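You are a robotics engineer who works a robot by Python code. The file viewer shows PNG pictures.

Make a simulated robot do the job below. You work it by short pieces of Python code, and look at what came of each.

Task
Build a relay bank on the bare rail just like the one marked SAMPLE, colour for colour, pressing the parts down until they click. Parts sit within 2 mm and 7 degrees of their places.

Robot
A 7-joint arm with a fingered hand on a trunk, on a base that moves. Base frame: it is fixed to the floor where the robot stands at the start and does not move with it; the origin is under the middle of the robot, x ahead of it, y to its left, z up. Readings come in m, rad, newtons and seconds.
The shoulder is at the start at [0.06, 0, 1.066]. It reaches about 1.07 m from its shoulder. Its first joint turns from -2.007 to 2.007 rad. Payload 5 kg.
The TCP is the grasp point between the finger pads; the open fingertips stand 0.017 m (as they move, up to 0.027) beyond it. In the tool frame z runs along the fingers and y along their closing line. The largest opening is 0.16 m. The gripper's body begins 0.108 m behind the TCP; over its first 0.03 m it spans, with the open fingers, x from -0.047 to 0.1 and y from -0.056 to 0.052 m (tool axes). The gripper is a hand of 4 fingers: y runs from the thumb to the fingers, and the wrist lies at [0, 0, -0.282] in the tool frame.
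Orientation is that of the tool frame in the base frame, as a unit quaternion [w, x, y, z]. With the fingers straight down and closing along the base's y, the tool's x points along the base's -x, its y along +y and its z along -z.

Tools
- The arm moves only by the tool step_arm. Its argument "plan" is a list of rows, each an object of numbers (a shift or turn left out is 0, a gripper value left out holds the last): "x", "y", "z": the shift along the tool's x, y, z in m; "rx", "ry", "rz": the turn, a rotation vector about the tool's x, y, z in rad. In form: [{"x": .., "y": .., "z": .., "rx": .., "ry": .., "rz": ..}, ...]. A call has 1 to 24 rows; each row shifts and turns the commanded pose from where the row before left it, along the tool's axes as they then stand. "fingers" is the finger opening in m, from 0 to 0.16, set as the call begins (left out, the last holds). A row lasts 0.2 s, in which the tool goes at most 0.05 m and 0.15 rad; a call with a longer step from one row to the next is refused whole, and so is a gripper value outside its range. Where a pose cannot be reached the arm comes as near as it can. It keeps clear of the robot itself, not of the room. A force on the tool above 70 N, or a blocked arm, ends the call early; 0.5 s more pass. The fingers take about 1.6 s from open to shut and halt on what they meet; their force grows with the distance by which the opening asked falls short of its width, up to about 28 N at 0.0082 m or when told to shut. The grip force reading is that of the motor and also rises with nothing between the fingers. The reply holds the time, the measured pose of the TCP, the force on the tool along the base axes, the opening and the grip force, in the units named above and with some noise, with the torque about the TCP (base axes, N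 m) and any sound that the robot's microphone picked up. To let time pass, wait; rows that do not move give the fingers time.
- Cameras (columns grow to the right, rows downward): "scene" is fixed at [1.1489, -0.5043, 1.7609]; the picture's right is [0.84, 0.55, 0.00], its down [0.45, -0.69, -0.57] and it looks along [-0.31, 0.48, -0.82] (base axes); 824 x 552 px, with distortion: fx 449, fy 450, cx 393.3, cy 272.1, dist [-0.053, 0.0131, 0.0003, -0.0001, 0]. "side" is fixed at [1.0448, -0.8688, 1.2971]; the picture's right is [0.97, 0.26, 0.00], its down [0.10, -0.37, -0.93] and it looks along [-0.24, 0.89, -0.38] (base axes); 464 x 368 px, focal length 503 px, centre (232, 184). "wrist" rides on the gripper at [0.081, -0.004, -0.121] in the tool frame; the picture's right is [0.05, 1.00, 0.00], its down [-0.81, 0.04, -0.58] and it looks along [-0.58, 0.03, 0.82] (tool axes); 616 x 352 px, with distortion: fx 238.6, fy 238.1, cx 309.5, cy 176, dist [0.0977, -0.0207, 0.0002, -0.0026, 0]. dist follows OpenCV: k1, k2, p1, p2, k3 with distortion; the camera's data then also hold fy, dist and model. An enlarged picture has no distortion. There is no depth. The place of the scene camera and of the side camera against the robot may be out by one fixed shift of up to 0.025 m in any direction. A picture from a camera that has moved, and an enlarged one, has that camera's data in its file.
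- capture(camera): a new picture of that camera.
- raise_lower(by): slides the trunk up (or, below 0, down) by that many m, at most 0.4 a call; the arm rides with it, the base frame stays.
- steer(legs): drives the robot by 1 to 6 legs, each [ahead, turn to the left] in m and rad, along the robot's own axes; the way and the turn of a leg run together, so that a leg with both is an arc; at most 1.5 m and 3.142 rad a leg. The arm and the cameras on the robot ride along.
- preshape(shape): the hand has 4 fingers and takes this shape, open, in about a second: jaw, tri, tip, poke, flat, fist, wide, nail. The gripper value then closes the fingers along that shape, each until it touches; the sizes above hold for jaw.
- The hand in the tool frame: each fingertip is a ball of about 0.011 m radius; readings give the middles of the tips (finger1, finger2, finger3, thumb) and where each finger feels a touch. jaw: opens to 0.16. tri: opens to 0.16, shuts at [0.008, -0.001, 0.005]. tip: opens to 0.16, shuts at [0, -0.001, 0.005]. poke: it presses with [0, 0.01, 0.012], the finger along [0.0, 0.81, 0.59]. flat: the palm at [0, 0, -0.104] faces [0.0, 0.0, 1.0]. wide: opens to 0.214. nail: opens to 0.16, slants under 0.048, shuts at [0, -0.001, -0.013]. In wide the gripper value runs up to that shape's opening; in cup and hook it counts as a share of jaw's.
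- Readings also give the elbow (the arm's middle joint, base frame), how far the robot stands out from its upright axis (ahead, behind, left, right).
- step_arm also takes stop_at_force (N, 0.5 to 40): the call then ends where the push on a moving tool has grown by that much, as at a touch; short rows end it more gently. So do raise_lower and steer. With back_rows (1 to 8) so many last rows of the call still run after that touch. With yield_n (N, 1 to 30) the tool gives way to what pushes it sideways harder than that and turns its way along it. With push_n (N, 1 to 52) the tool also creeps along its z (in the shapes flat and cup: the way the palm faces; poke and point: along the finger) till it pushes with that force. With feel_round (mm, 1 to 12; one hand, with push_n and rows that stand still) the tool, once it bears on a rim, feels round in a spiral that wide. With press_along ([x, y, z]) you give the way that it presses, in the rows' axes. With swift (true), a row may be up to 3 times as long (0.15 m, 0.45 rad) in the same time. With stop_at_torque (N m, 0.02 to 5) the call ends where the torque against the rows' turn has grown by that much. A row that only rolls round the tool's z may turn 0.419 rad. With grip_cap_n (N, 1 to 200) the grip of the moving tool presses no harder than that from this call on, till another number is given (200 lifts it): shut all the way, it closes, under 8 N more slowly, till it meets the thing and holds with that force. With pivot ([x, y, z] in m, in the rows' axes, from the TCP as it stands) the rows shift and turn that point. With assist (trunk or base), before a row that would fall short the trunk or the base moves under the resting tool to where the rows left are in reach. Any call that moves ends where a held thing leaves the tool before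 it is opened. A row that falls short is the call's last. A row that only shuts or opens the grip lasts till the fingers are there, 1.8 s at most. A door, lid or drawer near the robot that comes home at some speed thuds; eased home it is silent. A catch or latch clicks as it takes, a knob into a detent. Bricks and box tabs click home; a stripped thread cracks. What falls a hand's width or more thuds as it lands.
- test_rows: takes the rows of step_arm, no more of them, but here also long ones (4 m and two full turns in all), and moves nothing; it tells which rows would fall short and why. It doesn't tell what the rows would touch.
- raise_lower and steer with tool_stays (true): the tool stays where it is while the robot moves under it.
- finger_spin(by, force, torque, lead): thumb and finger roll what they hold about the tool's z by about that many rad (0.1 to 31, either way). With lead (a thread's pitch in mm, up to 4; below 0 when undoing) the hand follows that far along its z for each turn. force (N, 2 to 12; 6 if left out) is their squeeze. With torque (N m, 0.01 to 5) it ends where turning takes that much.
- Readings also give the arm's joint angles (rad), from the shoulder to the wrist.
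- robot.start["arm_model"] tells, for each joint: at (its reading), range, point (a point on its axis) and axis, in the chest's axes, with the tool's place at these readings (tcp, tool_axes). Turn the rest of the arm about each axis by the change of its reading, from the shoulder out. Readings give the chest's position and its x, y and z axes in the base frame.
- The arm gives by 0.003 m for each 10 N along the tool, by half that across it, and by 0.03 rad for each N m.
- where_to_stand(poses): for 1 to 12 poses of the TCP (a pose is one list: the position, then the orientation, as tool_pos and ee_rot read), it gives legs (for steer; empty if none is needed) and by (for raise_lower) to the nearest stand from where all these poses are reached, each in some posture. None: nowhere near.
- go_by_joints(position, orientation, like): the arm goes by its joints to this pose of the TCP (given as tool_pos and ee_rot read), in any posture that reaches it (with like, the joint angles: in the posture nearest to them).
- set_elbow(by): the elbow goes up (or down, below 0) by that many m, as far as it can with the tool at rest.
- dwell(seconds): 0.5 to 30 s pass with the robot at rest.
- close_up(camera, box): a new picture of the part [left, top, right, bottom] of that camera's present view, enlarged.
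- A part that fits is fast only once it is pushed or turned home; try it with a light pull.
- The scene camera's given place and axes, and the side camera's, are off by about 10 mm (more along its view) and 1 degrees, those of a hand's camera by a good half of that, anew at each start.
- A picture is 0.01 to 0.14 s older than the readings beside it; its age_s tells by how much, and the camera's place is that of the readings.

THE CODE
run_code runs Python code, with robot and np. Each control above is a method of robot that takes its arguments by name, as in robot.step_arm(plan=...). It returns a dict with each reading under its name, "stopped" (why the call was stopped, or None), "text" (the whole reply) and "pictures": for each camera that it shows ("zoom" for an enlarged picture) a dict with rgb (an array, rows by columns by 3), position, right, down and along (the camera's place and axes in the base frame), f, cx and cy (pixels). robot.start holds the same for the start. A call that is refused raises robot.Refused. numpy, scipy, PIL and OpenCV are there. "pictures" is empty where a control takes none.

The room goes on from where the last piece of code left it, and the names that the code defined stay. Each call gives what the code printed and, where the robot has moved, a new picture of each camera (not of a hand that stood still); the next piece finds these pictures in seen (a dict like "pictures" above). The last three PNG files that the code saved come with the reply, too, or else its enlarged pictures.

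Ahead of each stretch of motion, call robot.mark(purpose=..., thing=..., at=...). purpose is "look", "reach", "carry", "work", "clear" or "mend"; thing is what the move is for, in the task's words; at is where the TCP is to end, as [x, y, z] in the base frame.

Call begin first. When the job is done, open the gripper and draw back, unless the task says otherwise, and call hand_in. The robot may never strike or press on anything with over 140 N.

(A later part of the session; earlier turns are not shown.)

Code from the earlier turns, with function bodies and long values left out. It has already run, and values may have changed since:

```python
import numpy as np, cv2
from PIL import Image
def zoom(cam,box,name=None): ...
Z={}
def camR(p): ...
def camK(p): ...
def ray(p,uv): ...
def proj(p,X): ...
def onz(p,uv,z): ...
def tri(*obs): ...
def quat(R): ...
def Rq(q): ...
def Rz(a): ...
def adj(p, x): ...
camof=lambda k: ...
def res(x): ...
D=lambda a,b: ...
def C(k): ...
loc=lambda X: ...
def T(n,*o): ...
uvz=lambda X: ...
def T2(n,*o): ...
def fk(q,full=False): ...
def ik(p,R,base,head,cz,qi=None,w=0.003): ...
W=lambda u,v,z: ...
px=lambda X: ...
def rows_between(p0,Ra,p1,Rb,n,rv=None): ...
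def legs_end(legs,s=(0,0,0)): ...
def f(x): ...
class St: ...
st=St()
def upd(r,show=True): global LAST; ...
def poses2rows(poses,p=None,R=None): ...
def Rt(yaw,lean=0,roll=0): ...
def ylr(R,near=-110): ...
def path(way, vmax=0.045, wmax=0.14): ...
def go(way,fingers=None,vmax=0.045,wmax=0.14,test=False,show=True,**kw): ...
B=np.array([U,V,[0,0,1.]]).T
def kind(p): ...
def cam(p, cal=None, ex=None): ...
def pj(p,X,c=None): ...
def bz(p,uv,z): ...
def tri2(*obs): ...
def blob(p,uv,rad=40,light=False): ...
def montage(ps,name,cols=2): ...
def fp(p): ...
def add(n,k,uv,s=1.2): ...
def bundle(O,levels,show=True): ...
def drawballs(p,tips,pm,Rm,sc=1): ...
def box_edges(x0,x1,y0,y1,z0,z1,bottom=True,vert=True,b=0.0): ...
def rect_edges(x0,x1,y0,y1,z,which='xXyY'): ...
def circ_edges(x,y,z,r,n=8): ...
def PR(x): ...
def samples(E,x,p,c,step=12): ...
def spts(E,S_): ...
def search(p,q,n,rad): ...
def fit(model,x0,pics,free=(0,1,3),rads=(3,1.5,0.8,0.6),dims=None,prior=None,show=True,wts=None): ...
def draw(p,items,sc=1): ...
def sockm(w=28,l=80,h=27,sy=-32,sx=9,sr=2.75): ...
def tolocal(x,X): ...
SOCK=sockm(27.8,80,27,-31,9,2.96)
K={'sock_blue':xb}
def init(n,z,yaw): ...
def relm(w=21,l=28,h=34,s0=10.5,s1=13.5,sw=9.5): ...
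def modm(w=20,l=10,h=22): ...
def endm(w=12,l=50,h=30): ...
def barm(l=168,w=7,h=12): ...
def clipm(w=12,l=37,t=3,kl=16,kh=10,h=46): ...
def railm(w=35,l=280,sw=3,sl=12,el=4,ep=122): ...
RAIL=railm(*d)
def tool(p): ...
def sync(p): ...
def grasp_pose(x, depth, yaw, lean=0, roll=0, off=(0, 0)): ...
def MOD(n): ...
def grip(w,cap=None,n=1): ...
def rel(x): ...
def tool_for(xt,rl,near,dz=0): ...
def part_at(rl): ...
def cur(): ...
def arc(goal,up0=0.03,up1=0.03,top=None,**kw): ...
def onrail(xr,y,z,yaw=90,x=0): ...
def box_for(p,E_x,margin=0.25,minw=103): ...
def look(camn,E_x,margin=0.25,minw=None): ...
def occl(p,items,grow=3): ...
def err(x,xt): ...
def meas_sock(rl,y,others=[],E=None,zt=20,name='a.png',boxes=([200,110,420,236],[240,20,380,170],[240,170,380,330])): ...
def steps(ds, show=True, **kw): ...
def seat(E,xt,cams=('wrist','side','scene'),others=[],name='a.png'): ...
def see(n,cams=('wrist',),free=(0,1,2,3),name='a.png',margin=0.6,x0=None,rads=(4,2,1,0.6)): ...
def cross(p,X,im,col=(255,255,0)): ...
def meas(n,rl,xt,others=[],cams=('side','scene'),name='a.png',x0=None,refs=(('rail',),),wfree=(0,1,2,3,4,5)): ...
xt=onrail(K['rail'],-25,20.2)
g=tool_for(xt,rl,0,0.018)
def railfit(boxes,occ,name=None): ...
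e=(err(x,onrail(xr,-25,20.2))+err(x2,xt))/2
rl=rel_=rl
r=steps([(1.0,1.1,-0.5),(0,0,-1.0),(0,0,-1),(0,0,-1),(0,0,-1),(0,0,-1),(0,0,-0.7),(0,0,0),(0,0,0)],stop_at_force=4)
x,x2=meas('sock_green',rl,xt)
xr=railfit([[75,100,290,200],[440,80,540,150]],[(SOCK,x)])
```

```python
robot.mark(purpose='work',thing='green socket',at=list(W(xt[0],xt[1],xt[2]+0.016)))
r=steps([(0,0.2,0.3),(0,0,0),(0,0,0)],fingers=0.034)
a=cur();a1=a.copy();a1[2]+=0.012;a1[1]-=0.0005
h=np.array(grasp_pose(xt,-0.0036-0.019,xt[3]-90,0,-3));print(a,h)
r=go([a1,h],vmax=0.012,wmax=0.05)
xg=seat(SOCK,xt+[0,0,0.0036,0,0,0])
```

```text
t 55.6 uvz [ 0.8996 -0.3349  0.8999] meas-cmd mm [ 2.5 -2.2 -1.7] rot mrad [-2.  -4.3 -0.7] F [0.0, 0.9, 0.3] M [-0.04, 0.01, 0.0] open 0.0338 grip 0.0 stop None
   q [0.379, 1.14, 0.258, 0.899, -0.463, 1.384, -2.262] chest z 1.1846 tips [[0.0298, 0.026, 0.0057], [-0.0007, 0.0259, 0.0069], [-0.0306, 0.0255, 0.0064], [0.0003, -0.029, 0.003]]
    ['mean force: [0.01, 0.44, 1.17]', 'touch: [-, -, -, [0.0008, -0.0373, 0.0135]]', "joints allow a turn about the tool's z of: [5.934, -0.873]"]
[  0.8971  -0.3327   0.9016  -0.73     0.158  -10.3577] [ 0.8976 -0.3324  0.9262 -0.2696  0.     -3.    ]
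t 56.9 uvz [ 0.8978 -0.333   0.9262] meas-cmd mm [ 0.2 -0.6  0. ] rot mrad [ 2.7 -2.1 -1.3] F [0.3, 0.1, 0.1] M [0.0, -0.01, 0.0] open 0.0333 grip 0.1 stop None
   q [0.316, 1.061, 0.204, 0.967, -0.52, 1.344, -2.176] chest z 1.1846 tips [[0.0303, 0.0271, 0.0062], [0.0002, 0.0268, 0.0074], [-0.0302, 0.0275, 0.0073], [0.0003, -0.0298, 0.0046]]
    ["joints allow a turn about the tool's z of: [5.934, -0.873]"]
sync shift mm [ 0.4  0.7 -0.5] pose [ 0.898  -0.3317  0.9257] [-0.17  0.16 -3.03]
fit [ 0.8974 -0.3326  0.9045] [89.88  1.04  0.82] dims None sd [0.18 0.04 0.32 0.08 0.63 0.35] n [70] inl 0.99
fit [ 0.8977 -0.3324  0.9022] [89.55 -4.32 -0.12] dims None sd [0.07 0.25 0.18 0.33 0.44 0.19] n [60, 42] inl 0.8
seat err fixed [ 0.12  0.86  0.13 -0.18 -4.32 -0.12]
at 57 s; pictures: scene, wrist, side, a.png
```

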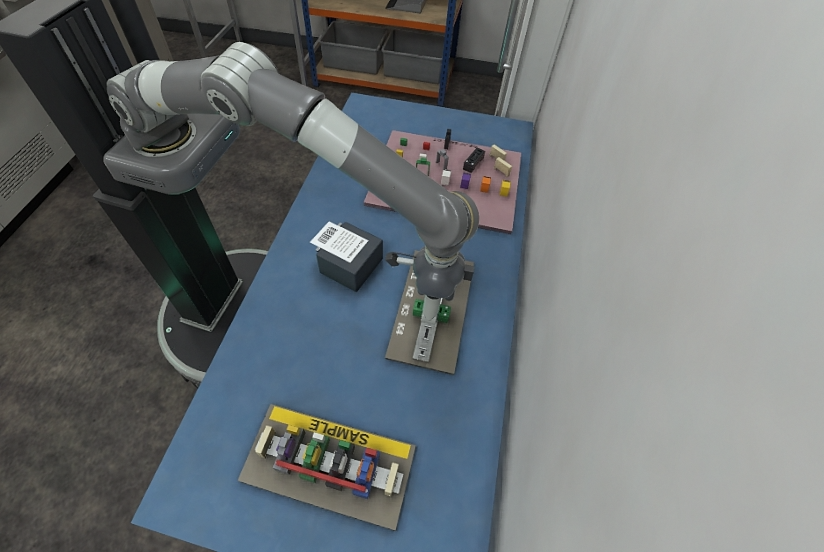

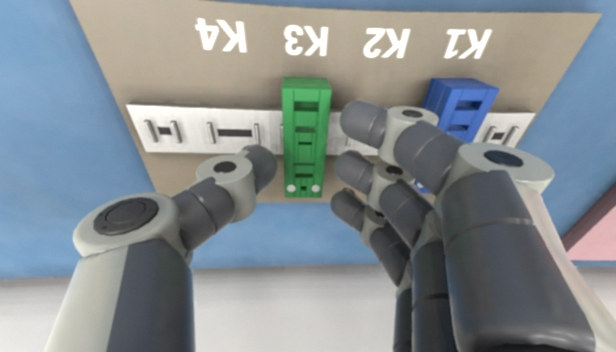

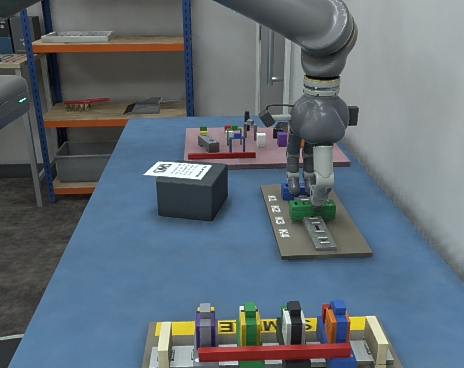

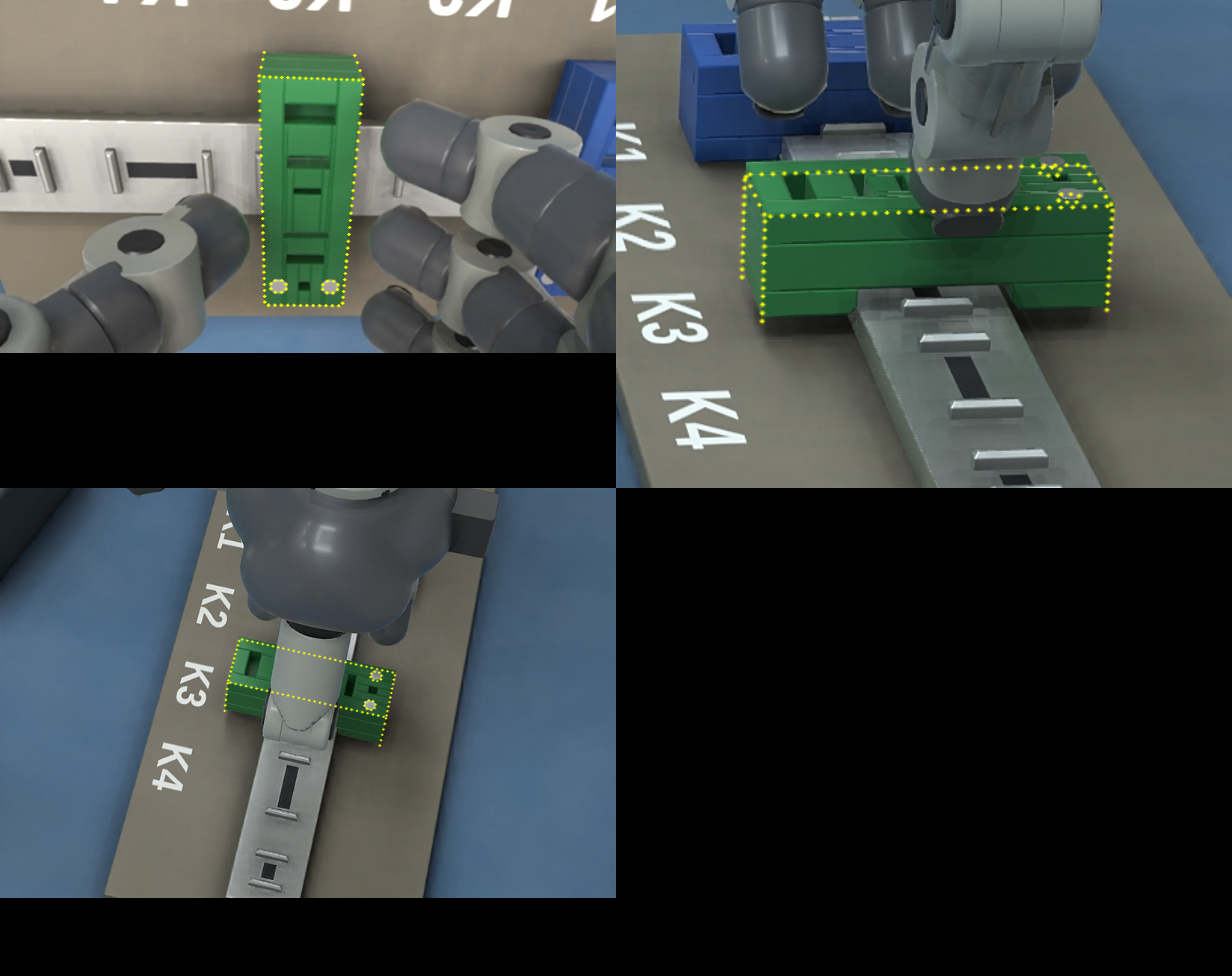

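```python
ps=[look(c,[(SOCK,xt)],0.4) for c in ('side','scene')]
xf=fit(SOCK,[0.8976,-0.3333,0.9045,89.7,0.8,0],ps,free=(0,1,2,3,4,5),rads=(1.5,0.8,0.6));print(err(xf,xt))
r=steps([(0,0,0),(0,0,0),(0,0,-2),(0,0,-2)]+[(0,0,-2.5)]*13,fingers=0.012,stop_at_force=32,grip_cap_n=200)
xg=seat(SOCK,xt)
```

```text
fit [ 0.8977 -0.3332  0.9044] [89.44  0.45 -0.2 ] dims None sd [0.05 0.13 0.11 0.19 0.3  0.17] n [76, 52] inl 0.94
[ 0.12  0.07  5.93 -0.29  0.45 -0.2 ]
t 61.2 uvz [ 0.9017 -0.3331  0.9131] meas-cmd mm [ 3.7 -1.4 23.9] rot mrad [ -4.9 -10.8  -5.6] F [-1.2, 0.6, 5.8] M [-0.03, 0.08, 0.0] open 0.0091 grip 0.0 stop stopped in row 17: the force on the tool changed by as much as was asked; the commanded pose now lies on the row's line, as far along as the tool got
   q [0.312, 1.08, 0.204, 0.963, -0.517, 1.312, -2.159] chest z 1.1843 tips [[0.0298, 0.0174, 0.0074], [-0.0001, 0.017, 0.007], [-0.0293, 0.0171, 0.007], [0.0002, -0.0198, 0.0047]]
    ['touch: [[0.0298, 0.0124, 0.0156], [0.0002, 0.0122, 0.0157], -, [-0.0001, -0.0152, 0.0151]]', "joints allow a turn about the tool's z of: [5.76, -0.873]", 'heard: snap', "stopped in row 17: the force on the tool changed by as much as was asked; the commanded pose now lies on the row's line, as far along as the tool got"]
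sync shift mm [-0.7  0.1 -1.8] pose [ 0.901  -0.333   0.9113] [-0.48  0.47 -2.66]
fit [ 0.8978 -0.334   0.8966] [89.71  0.01  0.67] dims None sd [0.22 0.06 0.46 0.11 0.76 0.44] n [53] inl 0.96
fit [ 0.8981 -0.3333  0.8986] [89.37  0.59 -0.36] dims None sd [0.06 0.15 0.12 0.21 0.39 0.2 ] n [67, 48] inl 0.96
seat err fixed [ 0.56  0.03  0.1  -0.36  0.59 -0.36]
at 61 s; pictures: scene, wrist, side, a.png
```

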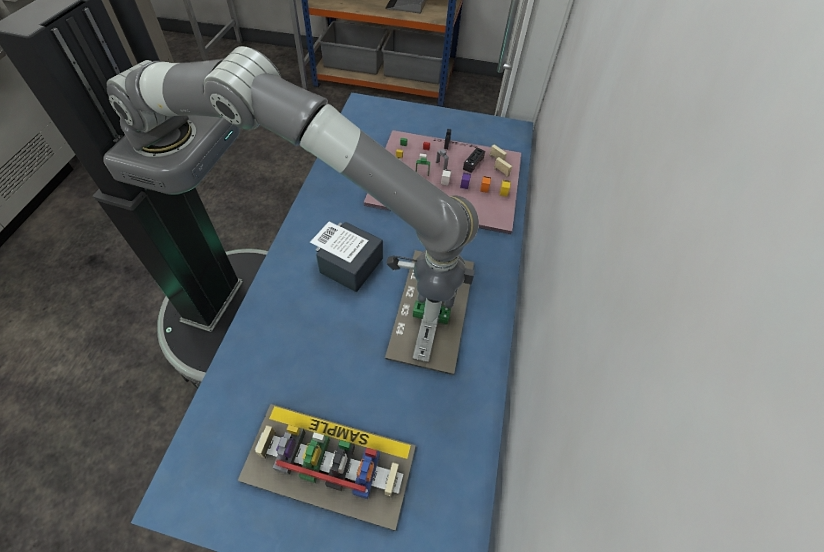

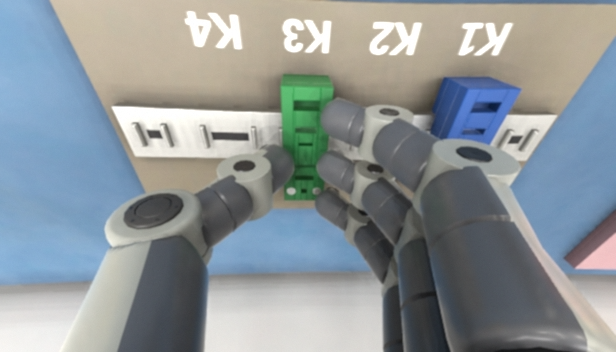

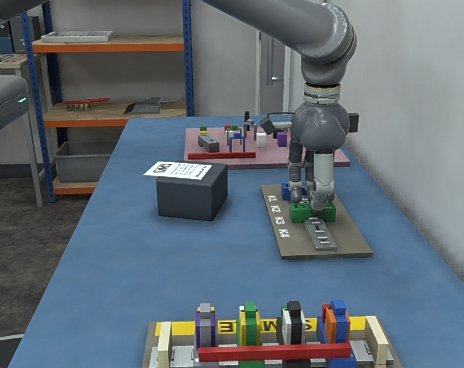

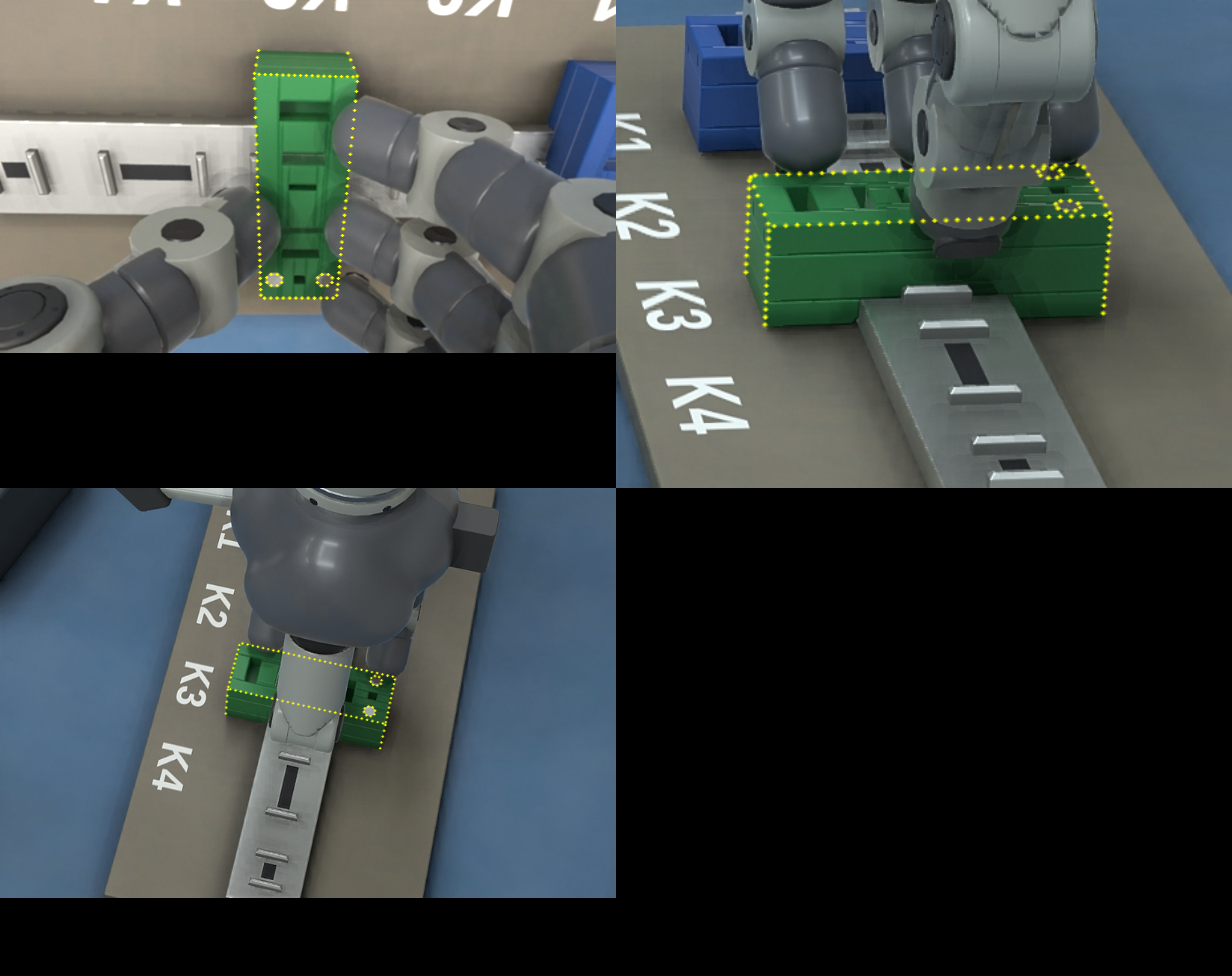

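```python
K['sock_green']=xg
K['sock_black']=fit(SOCK,[0.9225,0.196,0.9005,-19.8,0,0],[Z['k2'],Z['side_kit2']],free=(0,1,2,3),rads=(2,1,0.6))
xb=K['sock_black'];g=np.array(grasp_pose(xb,0.008,xb[3],13,0));h=g.copy();h[2]+=0.05
def reach(g):
    R=B.T@Rt(*g[3:]);w=np.array(g[:3])-0.282*R[:,2];return round(float(np.linalg.norm(w-[0.2032,-0.1338,1.185])),4)
print(g,reach(g),reach(h))
robot.mark(purpose='reach',thing='black socket',at=list(W(*g[:3])))
r=arc(h,0.035,0,top=0.975,fingers=0.14)
upd(robot.preshape(shape='tip'))
xb=see('sock_black',('wrist','side','scene'))
```

```text
fit [0.9225 0.195  0.9009] [-19.87   0.     0.  ] dims None sd [0.06 0.3  0.21 0.12] n [62, 28] inl 1.0
[  0.9218   0.1965   0.8978 -19.8654  13.       0.    ] 0.7471 0.7479
t 64.6 uvz [0.9222 0.1931 0.9453] meas-cmd mm [ 0.4 -3.4 -2.5] rot mrad [-2.9 -1.7  4.7] F [0.0, 0.2, -1.1] M [0.02, 0.01, -0.01] open 0.1397 grip 0.0 stop None
   q [-0.548, 1.11, 0.052, 0.826, -0.595, 1.251, -0.983] chest z 1.1846 tips [[0.0297, 0.0799, 0.0059], [0.0002, 0.0797, 0.0061], [-0.0298, 0.0793, 0.0063], [-0.0001, -0.083, 0.0039]]
    ["joints allow a turn about the tool's z of: [4.363, -2.094]"]
t 65.5 uvz [0.9222 0.1931 0.9451] meas-cmd mm [ 0.4 -3.4 -2.7] rot mrad [-0.9 -1.7  4.9] F [-0.5, -0.4, -0.6] M [0.0, 0.0, 0.01] open 0.1589 grip 0.3 stop None
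   q [-0.546, 1.108, 0.054, 0.829, -0.593, 1.25, -0.983] chest z 1.1846 tips [[0.03, 0.1228, -0.0131], [0.0001, 0.09, 0.0064], [-0.0296, 0.12, -0.0101], [0.0002, -0.0938, 0.0035]]
sync shift mm [-0.7 -0.4 -2.6] pose [0.9211 0.1961 0.9452] [-19.55  13.05  -0.05]
fit [0.9245 0.196  0.9   ] [-19.91   0.     0.  ] dims None sd [0.09 0.05 0.11 0.09] n [100] inl 0.91
sock_black moved [ 2.01  0.98 -0.91 -0.04  0.    0.  ]
at 65 s; pictures: scene, wrist, side, a.png
```

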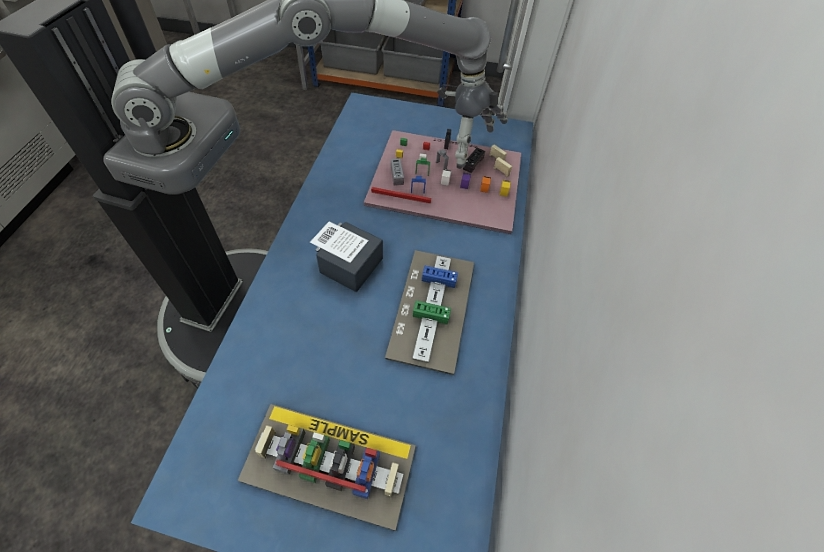

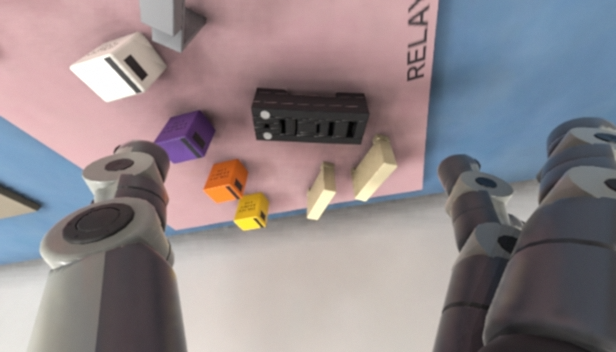

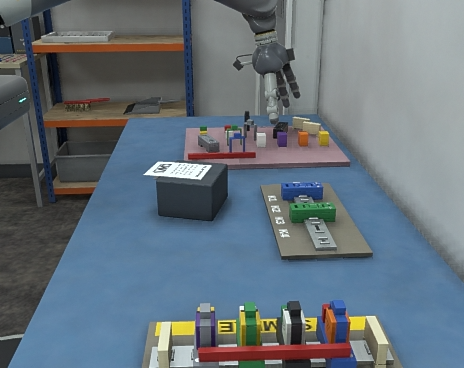

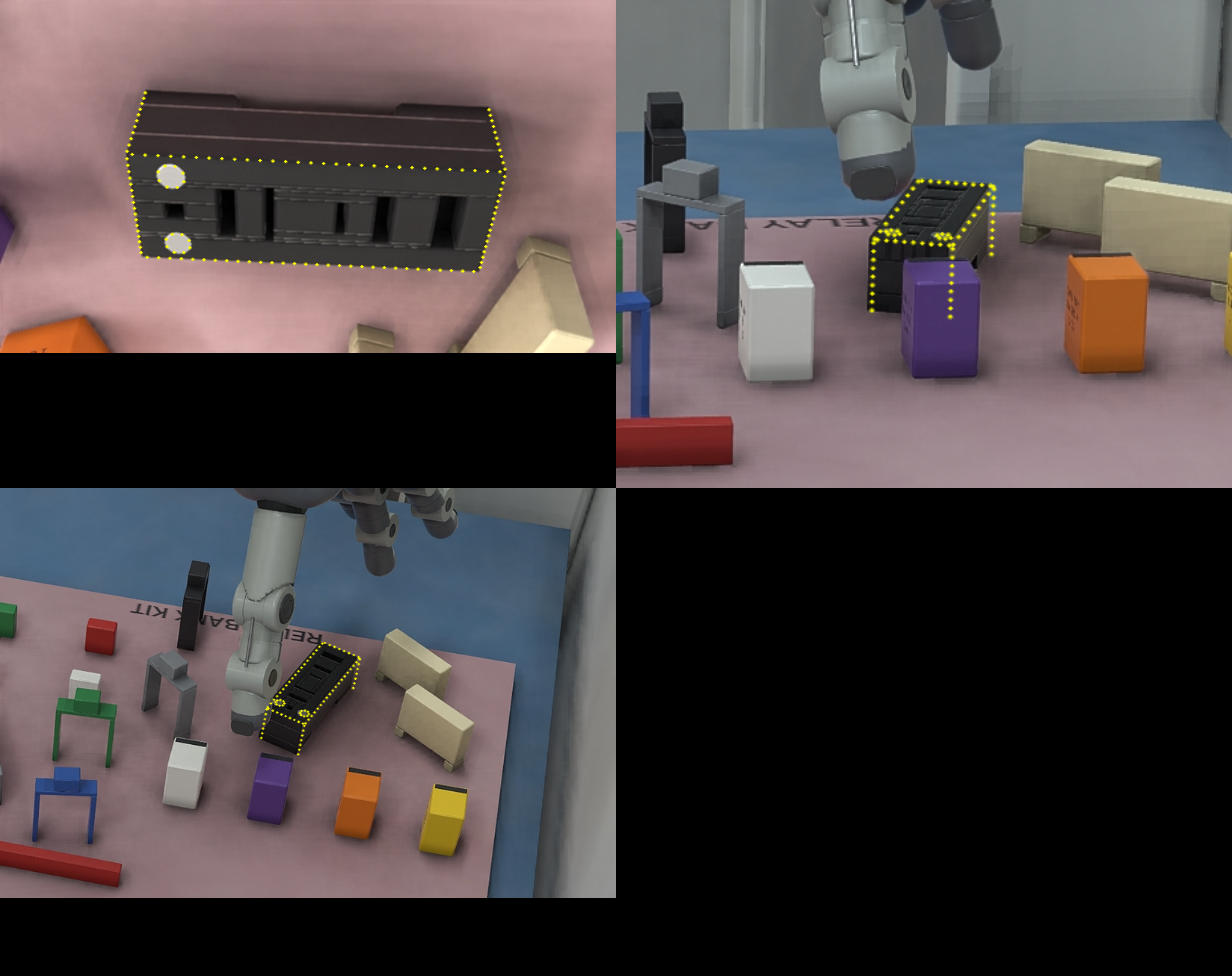

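```python
def descend(g,fingers=None,wait=0,step=0.005,force=5,tail=2,hold=0.4):
    # sideways correction in the first part of the way, then straight down
    a=cur();g=np.array(g,float);n=max(2,int(np.ceil(abs(a[2]-g[2])/step)));Q=[]
    for i in range(1,n+1):
        s=min(1,i/max(1,n*hold));q=a+(g-a)*s;q[2]=a[2]+(g[2]-a[2])*i/n;Q.append(q)
    Q=[a]*wait+Q+[g]*tail;ps=[(W(*q[:3]),Rt(*q[3:])) for q in Q];kw={} if fingers is None else dict(fingers=float(fingers))
    if force: kw['stop_at_force']=force
    r=robot.step_arm(plan=poses2rows(ps),**kw);st.p,st.R=ps[-1];st.yaw=g[3];upd(r)
    if r['stopped']: st.p=np.array(r['tool_pos'])
    return r
def near(y): return y+360*np.round((st.yaw-y)/360)
gp=lambda x:np.array(grasp_pose(x,0.008,near(x[3]),13,0))
r=descend(gp(xb),0.096,wait=2)
xb=see('sock_black',('wrist','side'),x0=xb);print(np.round(gp(xb)-cur(),4))
```

```text
t 69.8 uvz [0.9252 0.1956 0.8984] meas-cmd mm [ 1.4 -1.9  1.5] rot mrad [ 0.  -3.7 -2.3] F [-0.5, -0.4, 0.2] M [0.0, 0.0, 0.0] open 0.0943 grip 0.0 stop None
   q [-0.548, 1.189, 0.052, 0.796, -0.585, 1.196, -0.944] chest z 1.1846 tips [[0.0292, 0.1238, -0.0131], [0.0006, 0.0581, 0.0066], [-0.0302, 0.1246, -0.0139], [0.0, -0.0605, 0.0036]]
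    ['mean force: [0.3, -0.07, -0.36]', "joints allow a turn about the tool's z of: [4.363, -2.094]"]
sync shift mm [ 1.1 -0.5  1.4] pose [0.9249 0.197  0.8983] [-20.04  13.1    0.11]
fit [0.9251 0.1945 0.9004] [-19.83   0.     0.  ] dims None sd [0.1  0.05 0.08 0.13] n [99] inl 0.91
sock_black moved [ 0.64 -1.49  0.36  0.08  0.    0.  ]
[-0.0005 -0.001  -0.0011  0.2092 -0.0964 -0.1064]
at 70 s; pictures: scene, wrist, side, a.png
```

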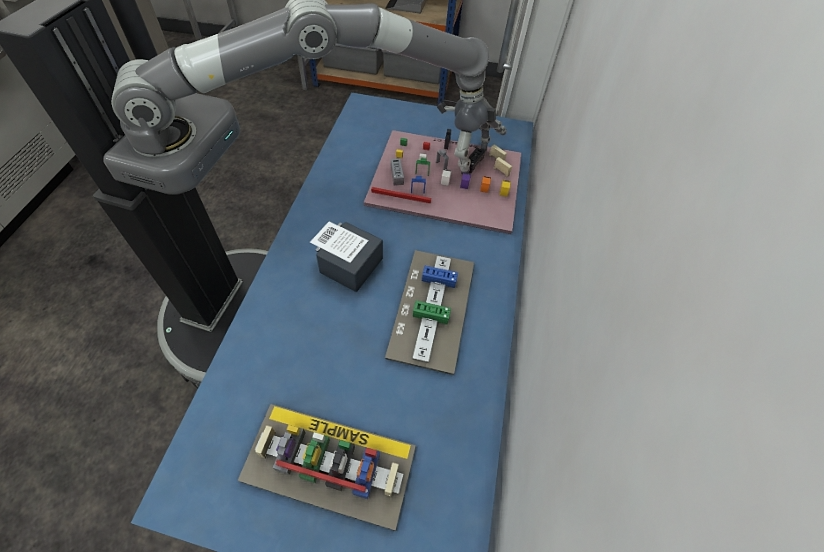

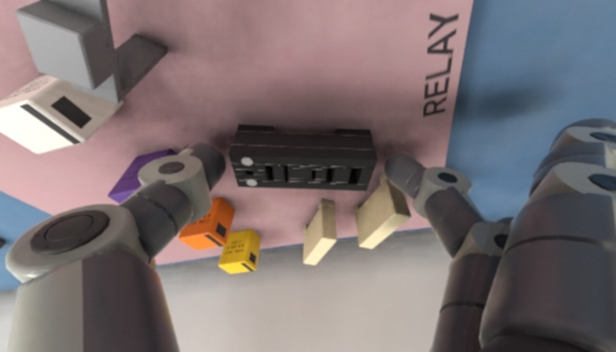

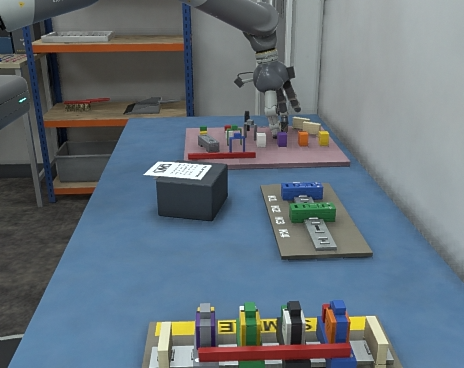

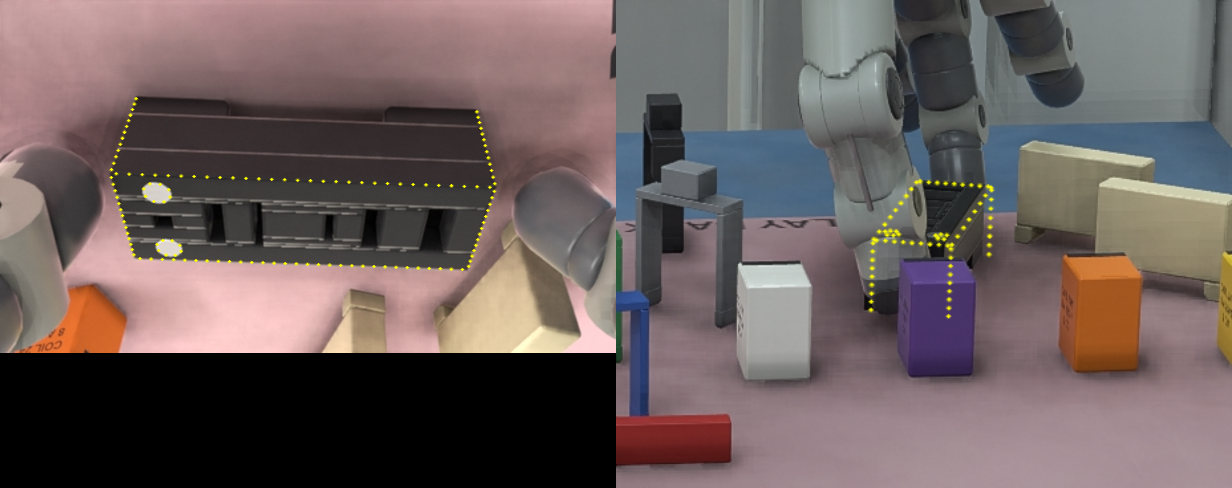

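```python
r=steps([(-0.4,-0.8,-0.8),(0,0,0),(0,0,0)],fingers=0.066)
xb=see('sock_black',x0=xb,free=(0,1,2,3,4,5));rl=rel(xb);print(rl)
xt=onrail(K['rail'],25,20.2);g=tool_for(xt,rl,-270,0.014);print(g,reach(g))
a=cur();a1=a.copy();a1[2]+=0.04;g1=g.copy();g1[2]+=0.028;m=(a1+g1)/2;m[2]=0.97
print(go([a1,m,g1,g],test=True))
```

```text
t 70.9 uvz [0.9247 0.1964 0.8966] meas-cmd mm [ 0.2  0.2 -0.9] rot mrad [ 1.9 -0.1  0.5] F [-0.1, -0.3, 0.1] M [-0.01, 0.0, -0.02] open 0.0727 grip 26.6 stop None
   q [-0.548, 1.185, 0.052, 0.803, -0.585, 1.189, -0.941] chest z 1.1845 tips [[0.0295, 0.115, -0.0056], [0.0007, 0.0466, 0.0058], [-0.0303, 0.1133, -0.0064], [0.0, -0.0499, 0.0041]]
    ['mean force: [0.19, 0.2, 0.09]', 'touch: [-, [0.0002, 0.0388, 0.0065], -, [0.0005, -0.0412, 0.0045]]', "joints allow a turn about the tool's z of: [4.363, -2.094]"]
sync shift mm [ 0.3  0.7 -0.3] pose [0.9248 0.1969 0.8972] [-20.01  13.16   0.09]
fit [0.9258 0.1955 0.9009] [-20.04   0.18   0.91] dims None sd [0.12 0.1  0.1  0.32 0.24 0.24] n [100] inl 0.88
sock_black moved [ 0.71  1.04  0.52 -0.2   0.18  0.91]
(array([-0.0022, -0.0009, -0.0032]), array([[-0.97  ,  0.0001, -0.2432],
       [-0.0002,  1.    ,  0.0011],
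       [ 0.2432,  0.0011, -0.97  ]]))
[   0.8969   -0.2847    0.9088 -270.275    14.075    -0.0651] 0.7275
every row is in reach
fingertips at the last pose, as now bent (base frame): [[0.84, -0.045, 0.907], [0.894, 0.007, 0.902], [0.822, 0.011, 0.922], [0.986, 0.038, 0.904]]
at 71 s; pictures: scene, wrist, side, a.png
```

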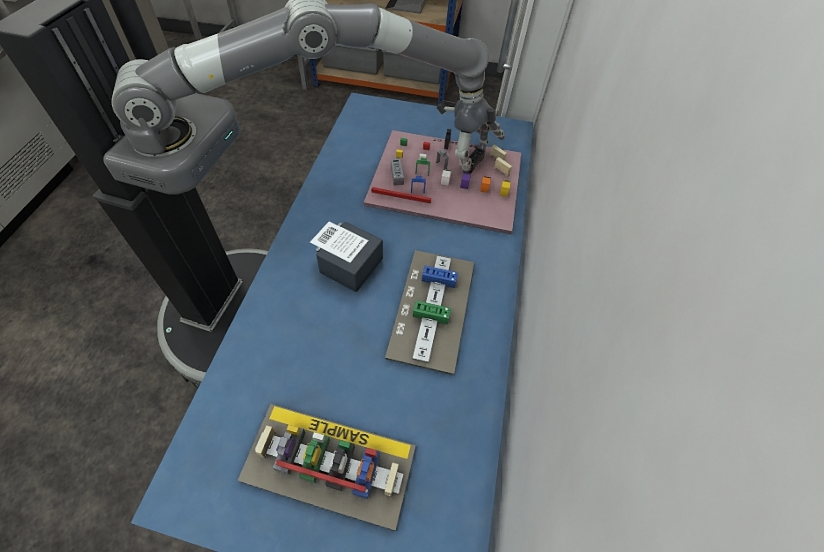

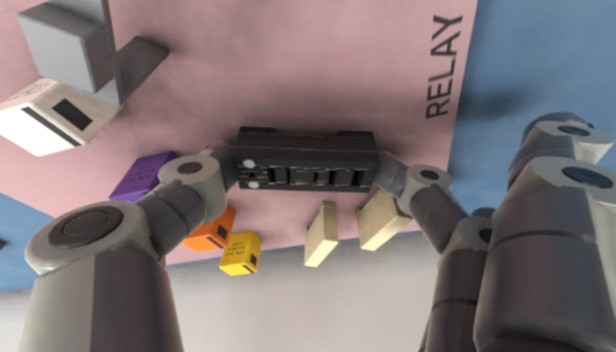

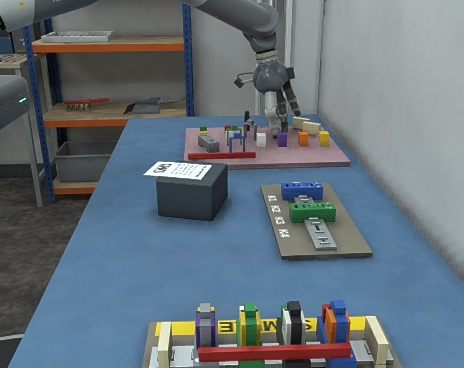

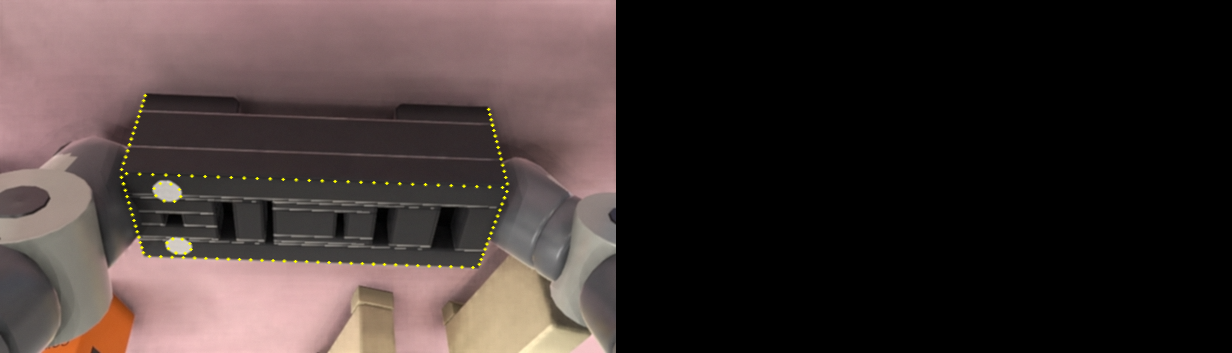

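```python
def go(way,fingers=None,vmax=0.045,wmax=0.14,test=False,show=True,tail=0,**kw):
    ps,Q=path(way,vmax,wmax)
    if test:
        k=int(np.ceil(len(ps)/24)); sel=ps[::-1][::k][::-1]
        return robot.test_rows(plan=poses2rows(sel))['text']
    ps=ps+[ps[-1]]*tail;Q=np.vstack([Q]+[Q[-1:]]*tail)
    nchunk=int(np.ceil(len(ps)/24));idx=np.array_split(np.arange(len(ps)),nchunk)
    for ii in idx:
        ch=[ps[i] for i in ii];a=dict(kw)
        if fingers is not None: a['fingers']=float(fingers)
        r=robot.step_arm(plan=poses2rows(ch),**a)
        st.p,st.R=ch[-1];st.yaw=Q[ii[-1],3]
        upd(r,show and (ii is idx[-1] or r['stopped'] is not None))
        if r['stopped']:
            st.p=np.array(r['tool_pos']);st.R=Rq(r['ee_rot']);break
    return r
robot.mark(purpose='carry',thing='black socket',at=list(W(*tool_for(xt,rl,-270)[:3])))
r=go([a1,m,g1,g],tail=4)
x,x2=meas('sock_black',rl,xt)
```

```text
t 79.0 uvz [ 0.8947 -0.2853  0.9079] meas-cmd mm [-2.2 -0.6 -0.9] rot mrad [0.9 4.4 1.2] F [0.2, 1.0, -0.6] M [0.0, -0.01, 0.03] open 0.0725 grip 23.4 stop None
   q [-0.017, 1.15, -0.546, 0.97, 0.316, 1.531, 2.073] chest z 1.1846 tips [[0.0299, 0.1, 0.0023], [0.0007, 0.0466, 0.0058], [-0.0302, 0.1054, -0.0001], [0.0, -0.0499, 0.0041]]
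    ['mean force: [0.0, -0.18, -0.68]', 'touch: [-, [-0.0005, 0.0394, 0.006], -, [0.0001, -0.0395, 0.0041]]', "joints allow a turn about the tool's z of: [1.222, -5.585]"]
sync shift mm [-3.5 -0.3 -1.3] pose [ 0.8934 -0.285   0.9075] [-270.58   14.15   -0.38]
fit [ 0.894  -0.2839  0.9117] [89.27  1.21 -0.03] dims None sd [0.07 0.1  0.08 0.27 0.17 0.24] n [106] inl 0.82
in hand shift mm [ 0.1   0.39 -0.54] err wrist(raw) [-3.83 -0.57 13.19 -0.46  1.21 -0.03]
fit [ 0.8948 -0.2843  0.912 ] [89.22  0.41 -0.04] dims None sd [0.07 0.2  0.12 0.22 0.27 0.15] n [76, 38] inl 0.88
err fixed [-2.98 -1.03 13.47 -0.51  0.41 -0.04]
at 79 s; pictures: scene, wrist, side, a.png
```

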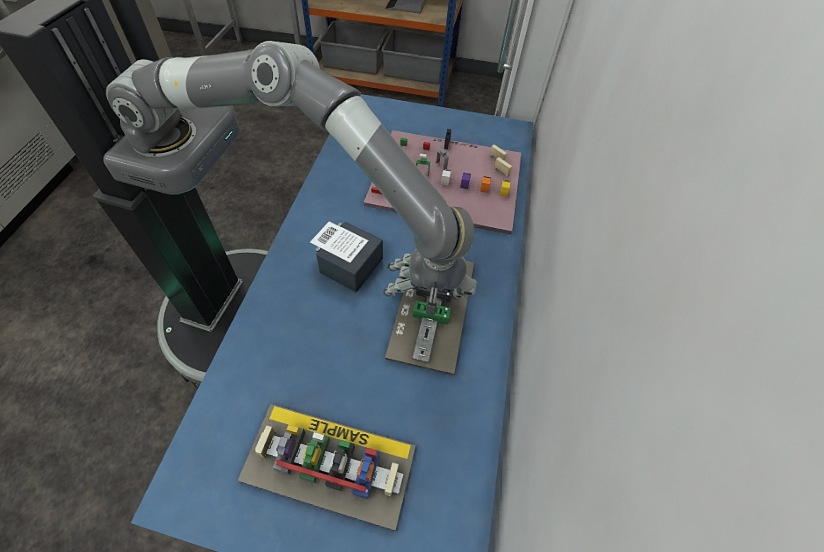

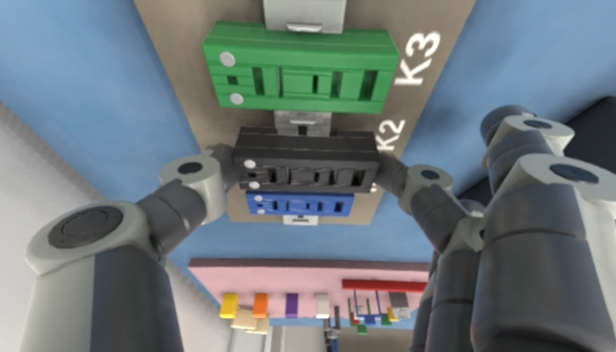

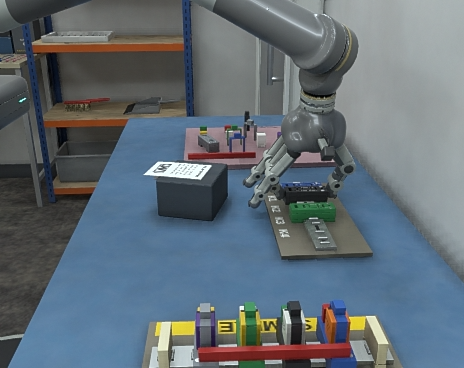

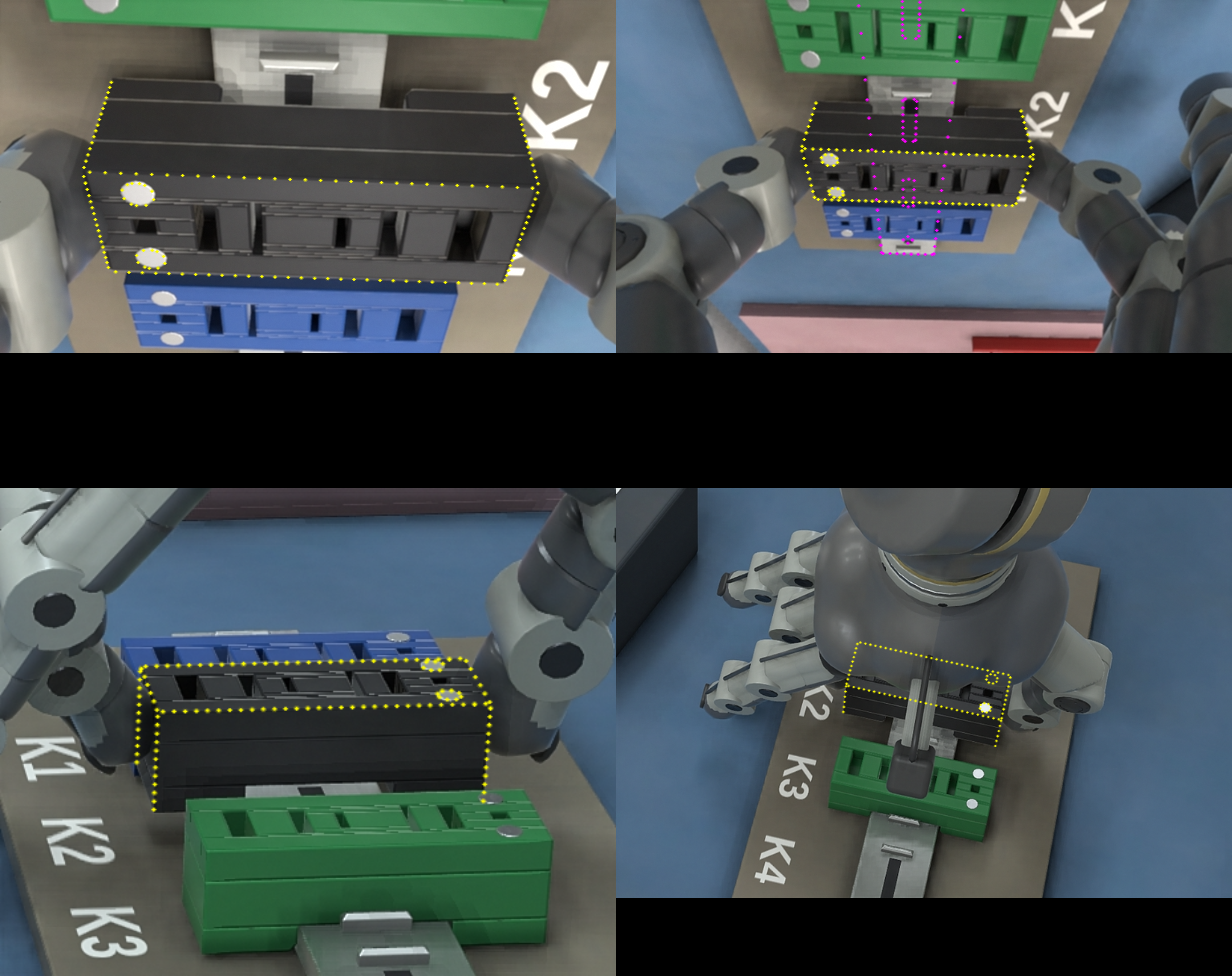

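```python
def ref(n,occ=[],margin=0.35,name=None):
    # where a seated part appears in the hand camera, less where it is: the hand pose's reading error
    E=MOD(n);p=look('wrist',[(E,K[n])],margin);k=K[n]
    x=fit(E,k,[occl(p,occ)],free=(0,1,2,3,4,5),rads=(3.5,2,1,0.6),prior={0:(k[0],0.002),1:(k[1],0.002),2:(k[2],0.0015),3:(k[3],0.3),4:(0,0.25),5:(0,0.25)},show=False)
    if name: Image.fromarray(draw(p,[(E,x)])).save(name)
    return err(x,k)
for n in ('sock_blue','sock_green'): K[n][3:]=[K['rail'][3]+90,0,0]
o=ref('sock_green');print(o,'wrist',err(x,xt)-o)
e=(err(x,xt)-o+err(x2,xt))/2
r=steps([(-e[0]/2+0.1,-e[1]/2,-2),(-e[0]/2+0.1,-e[1]/2,-2),(0,0,0),(0,0,0)])
x,x2=meas('sock_black',rl,xt);o=ref('sock_green');print(o,'wrist',err(x,xt)-o)
```

```text
[-0.94  0.45 -0.44 -0.29 -0.07 -0.06] wrist [-2.89 -1.02 13.63 -0.17  1.28  0.03]
t 79.9 uvz [ 0.8976 -0.2846  0.9019] meas-cmd mm [ 1.1 -0.6 -1.6] rot mrad [0.9 2.  2.8] F [-0.9, 0.6, 0.0] M [0.02, -0.03, -0.03] open 0.0725 grip 23.7 stop None
   q [-0.016, 1.164, -0.545, 0.953, 0.318, 1.532, 2.079] chest z 1.1846 tips [[0.0299, 0.1, 0.0023], [0.0007, 0.0466, 0.0058], [-0.0302, 0.1054, -0.0001], [0.0, -0.0499, 0.0041]]
    ['mean force: [0.01, 0.22, -0.78]', 'touch: [-, [-0.0004, 0.0398, 0.0069], -, [-0.0001, -0.0404, 0.0037]]', "joints allow a turn about the tool's z of: [1.222, -5.585]"]
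sync shift mm [-0.1 -0.3  0.6] pose [ 0.8964 -0.2843  0.9041] [-270.33   14.08   -0.27]
fit [ 0.897  -0.2831  0.9082] [89.54  1.14 -0.04] dims None sd [0.07 0.1  0.08 0.25 0.17 0.22] n [107] inl 0.84
in hand shift mm [ 0.09  0.36 -0.53] err wrist(raw) [-0.8   0.2   9.74 -0.19  1.14 -0.04]
fit [ 0.8975 -0.2836  0.9081] [89.44  0.5   0.02] dims None sd [0.07 0.22 0.13 0.23 0.28 0.15] n [73, 36] inl 0.95
err fixed [-0.28 -0.31  9.58 -0.29  0.5   0.02]
[-0.49  0.44  0.17 -0.09 -0.11 -0.16] wrist [-0.31 -0.24  9.57 -0.1   1.25  0.12]
at 80 s; pictures: scene, wrist, side, a.png
```

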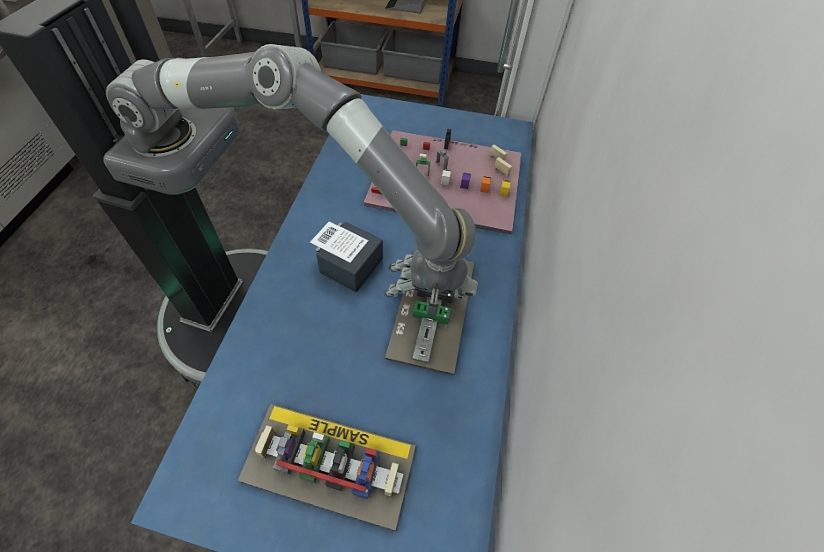

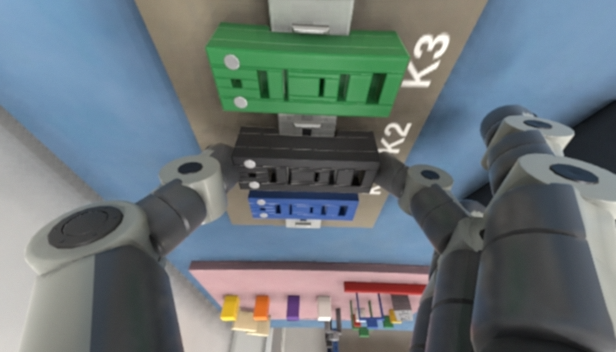

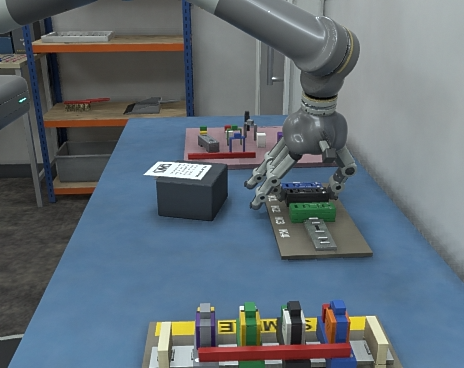

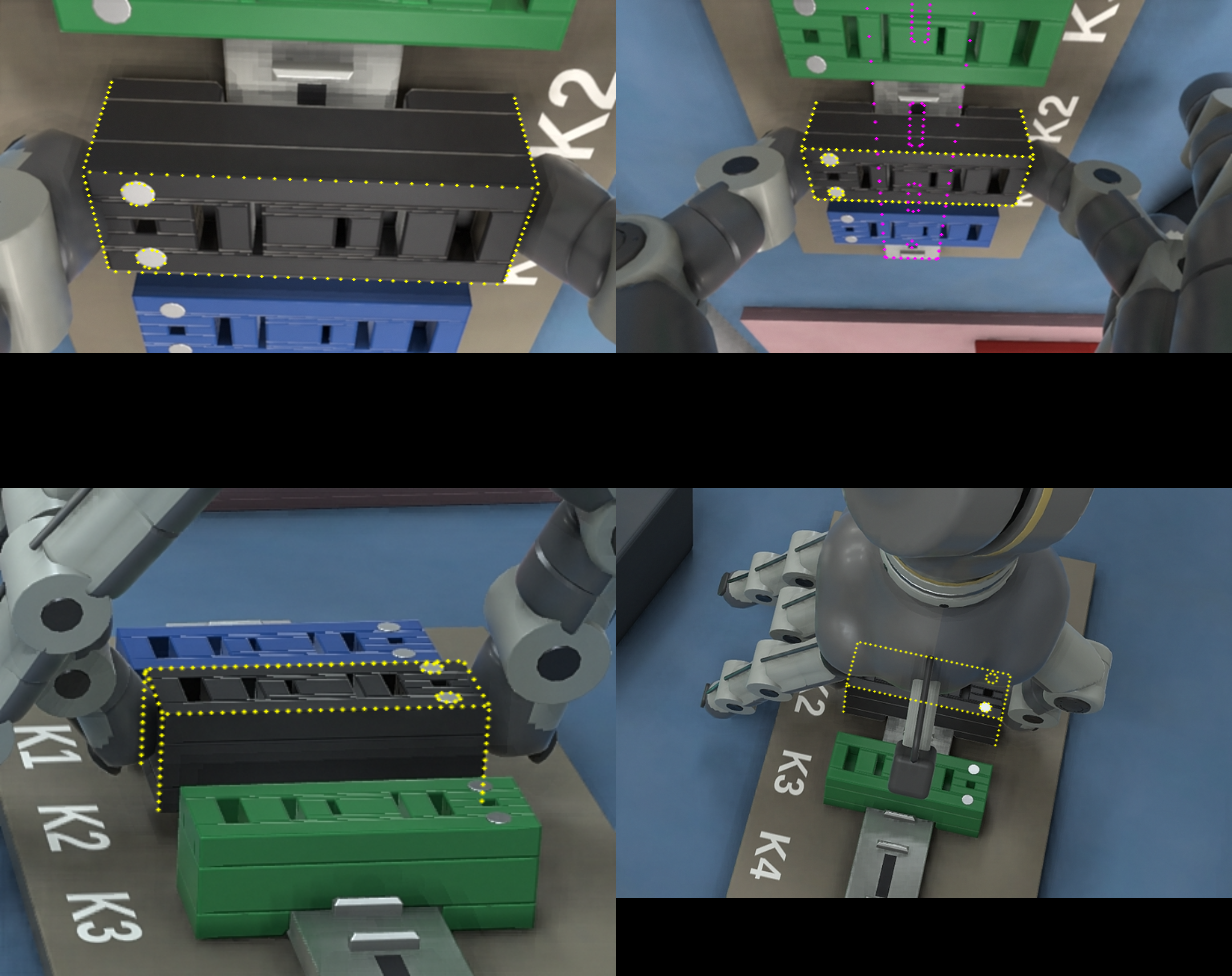

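```python
robot.mark(purpose='work',thing='black socket',at=list(W(*tool_for(xt,rl,-270)[:3])))
r=steps([(0.3,0.1,-2),(0,0,-2)]+[(-0.12,0.1,-2.5)]*12,stop_at_force=30)
xb=seat(SOCK,xt,others=[(SOCK,K['sock_green'])])
```

```text
t 83.2 uvz [ 0.8996 -0.2856  0.8931] meas-cmd mm [ 4.3 -2.6 23. ] rot mrad [ 3.2 -7.  -2.5] F [-2.4, -0.2, 4.6] M [-0.1, 0.2, 0.01] open 0.0727 grip 22.4 stop stopped in row 14: the force on the tool changed by as much as was asked; the commanded pose now lies on the row's line, as far along as the tool got
   q [-0.012, 1.178, -0.539, 0.951, 0.333, 1.508, 2.082] chest z 1.1843 tips [[0.0291, 0.0944, 0.0036], [-0.0004, 0.0486, 0.0063], [-0.0302, 0.1054, -0.0001], [0.0008, -0.0498, 0.0043]]
    ['touch: [-, [0.0, 0.0407, 0.0059], -, [0.0001, -0.0399, 0.0041]]', "joints allow a turn about the tool's z of: [1.047, -5.585]", 'heard: snap', "stopped in row 14: the force on the tool changed by as much as was asked; the commanded pose now lies on the row's line, as far along as the tool got"]
sync shift mm [-1.7  2.   0.3] pose [ 0.8979 -0.2836  0.8934] [-270.29   14.19    0.13]
fit [ 0.8976 -0.2822  0.8986] [89.5   0.35 -0.24] dims None sd [0.08 0.11 0.09 0.32 0.18 0.27] n [107] inl 0.85
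fit [ 0.8981 -0.2834  0.8989] [89.47  0.25  0.02] dims None sd [0.08 0.25 0.14 0.35 0.3  0.21] n [70, 33] inl 0.94
seat err fixed [ 0.29 -0.13  0.4  -0.26  0.25  0.02]
at 83 s; pictures: scene, wrist, side, a.png
```

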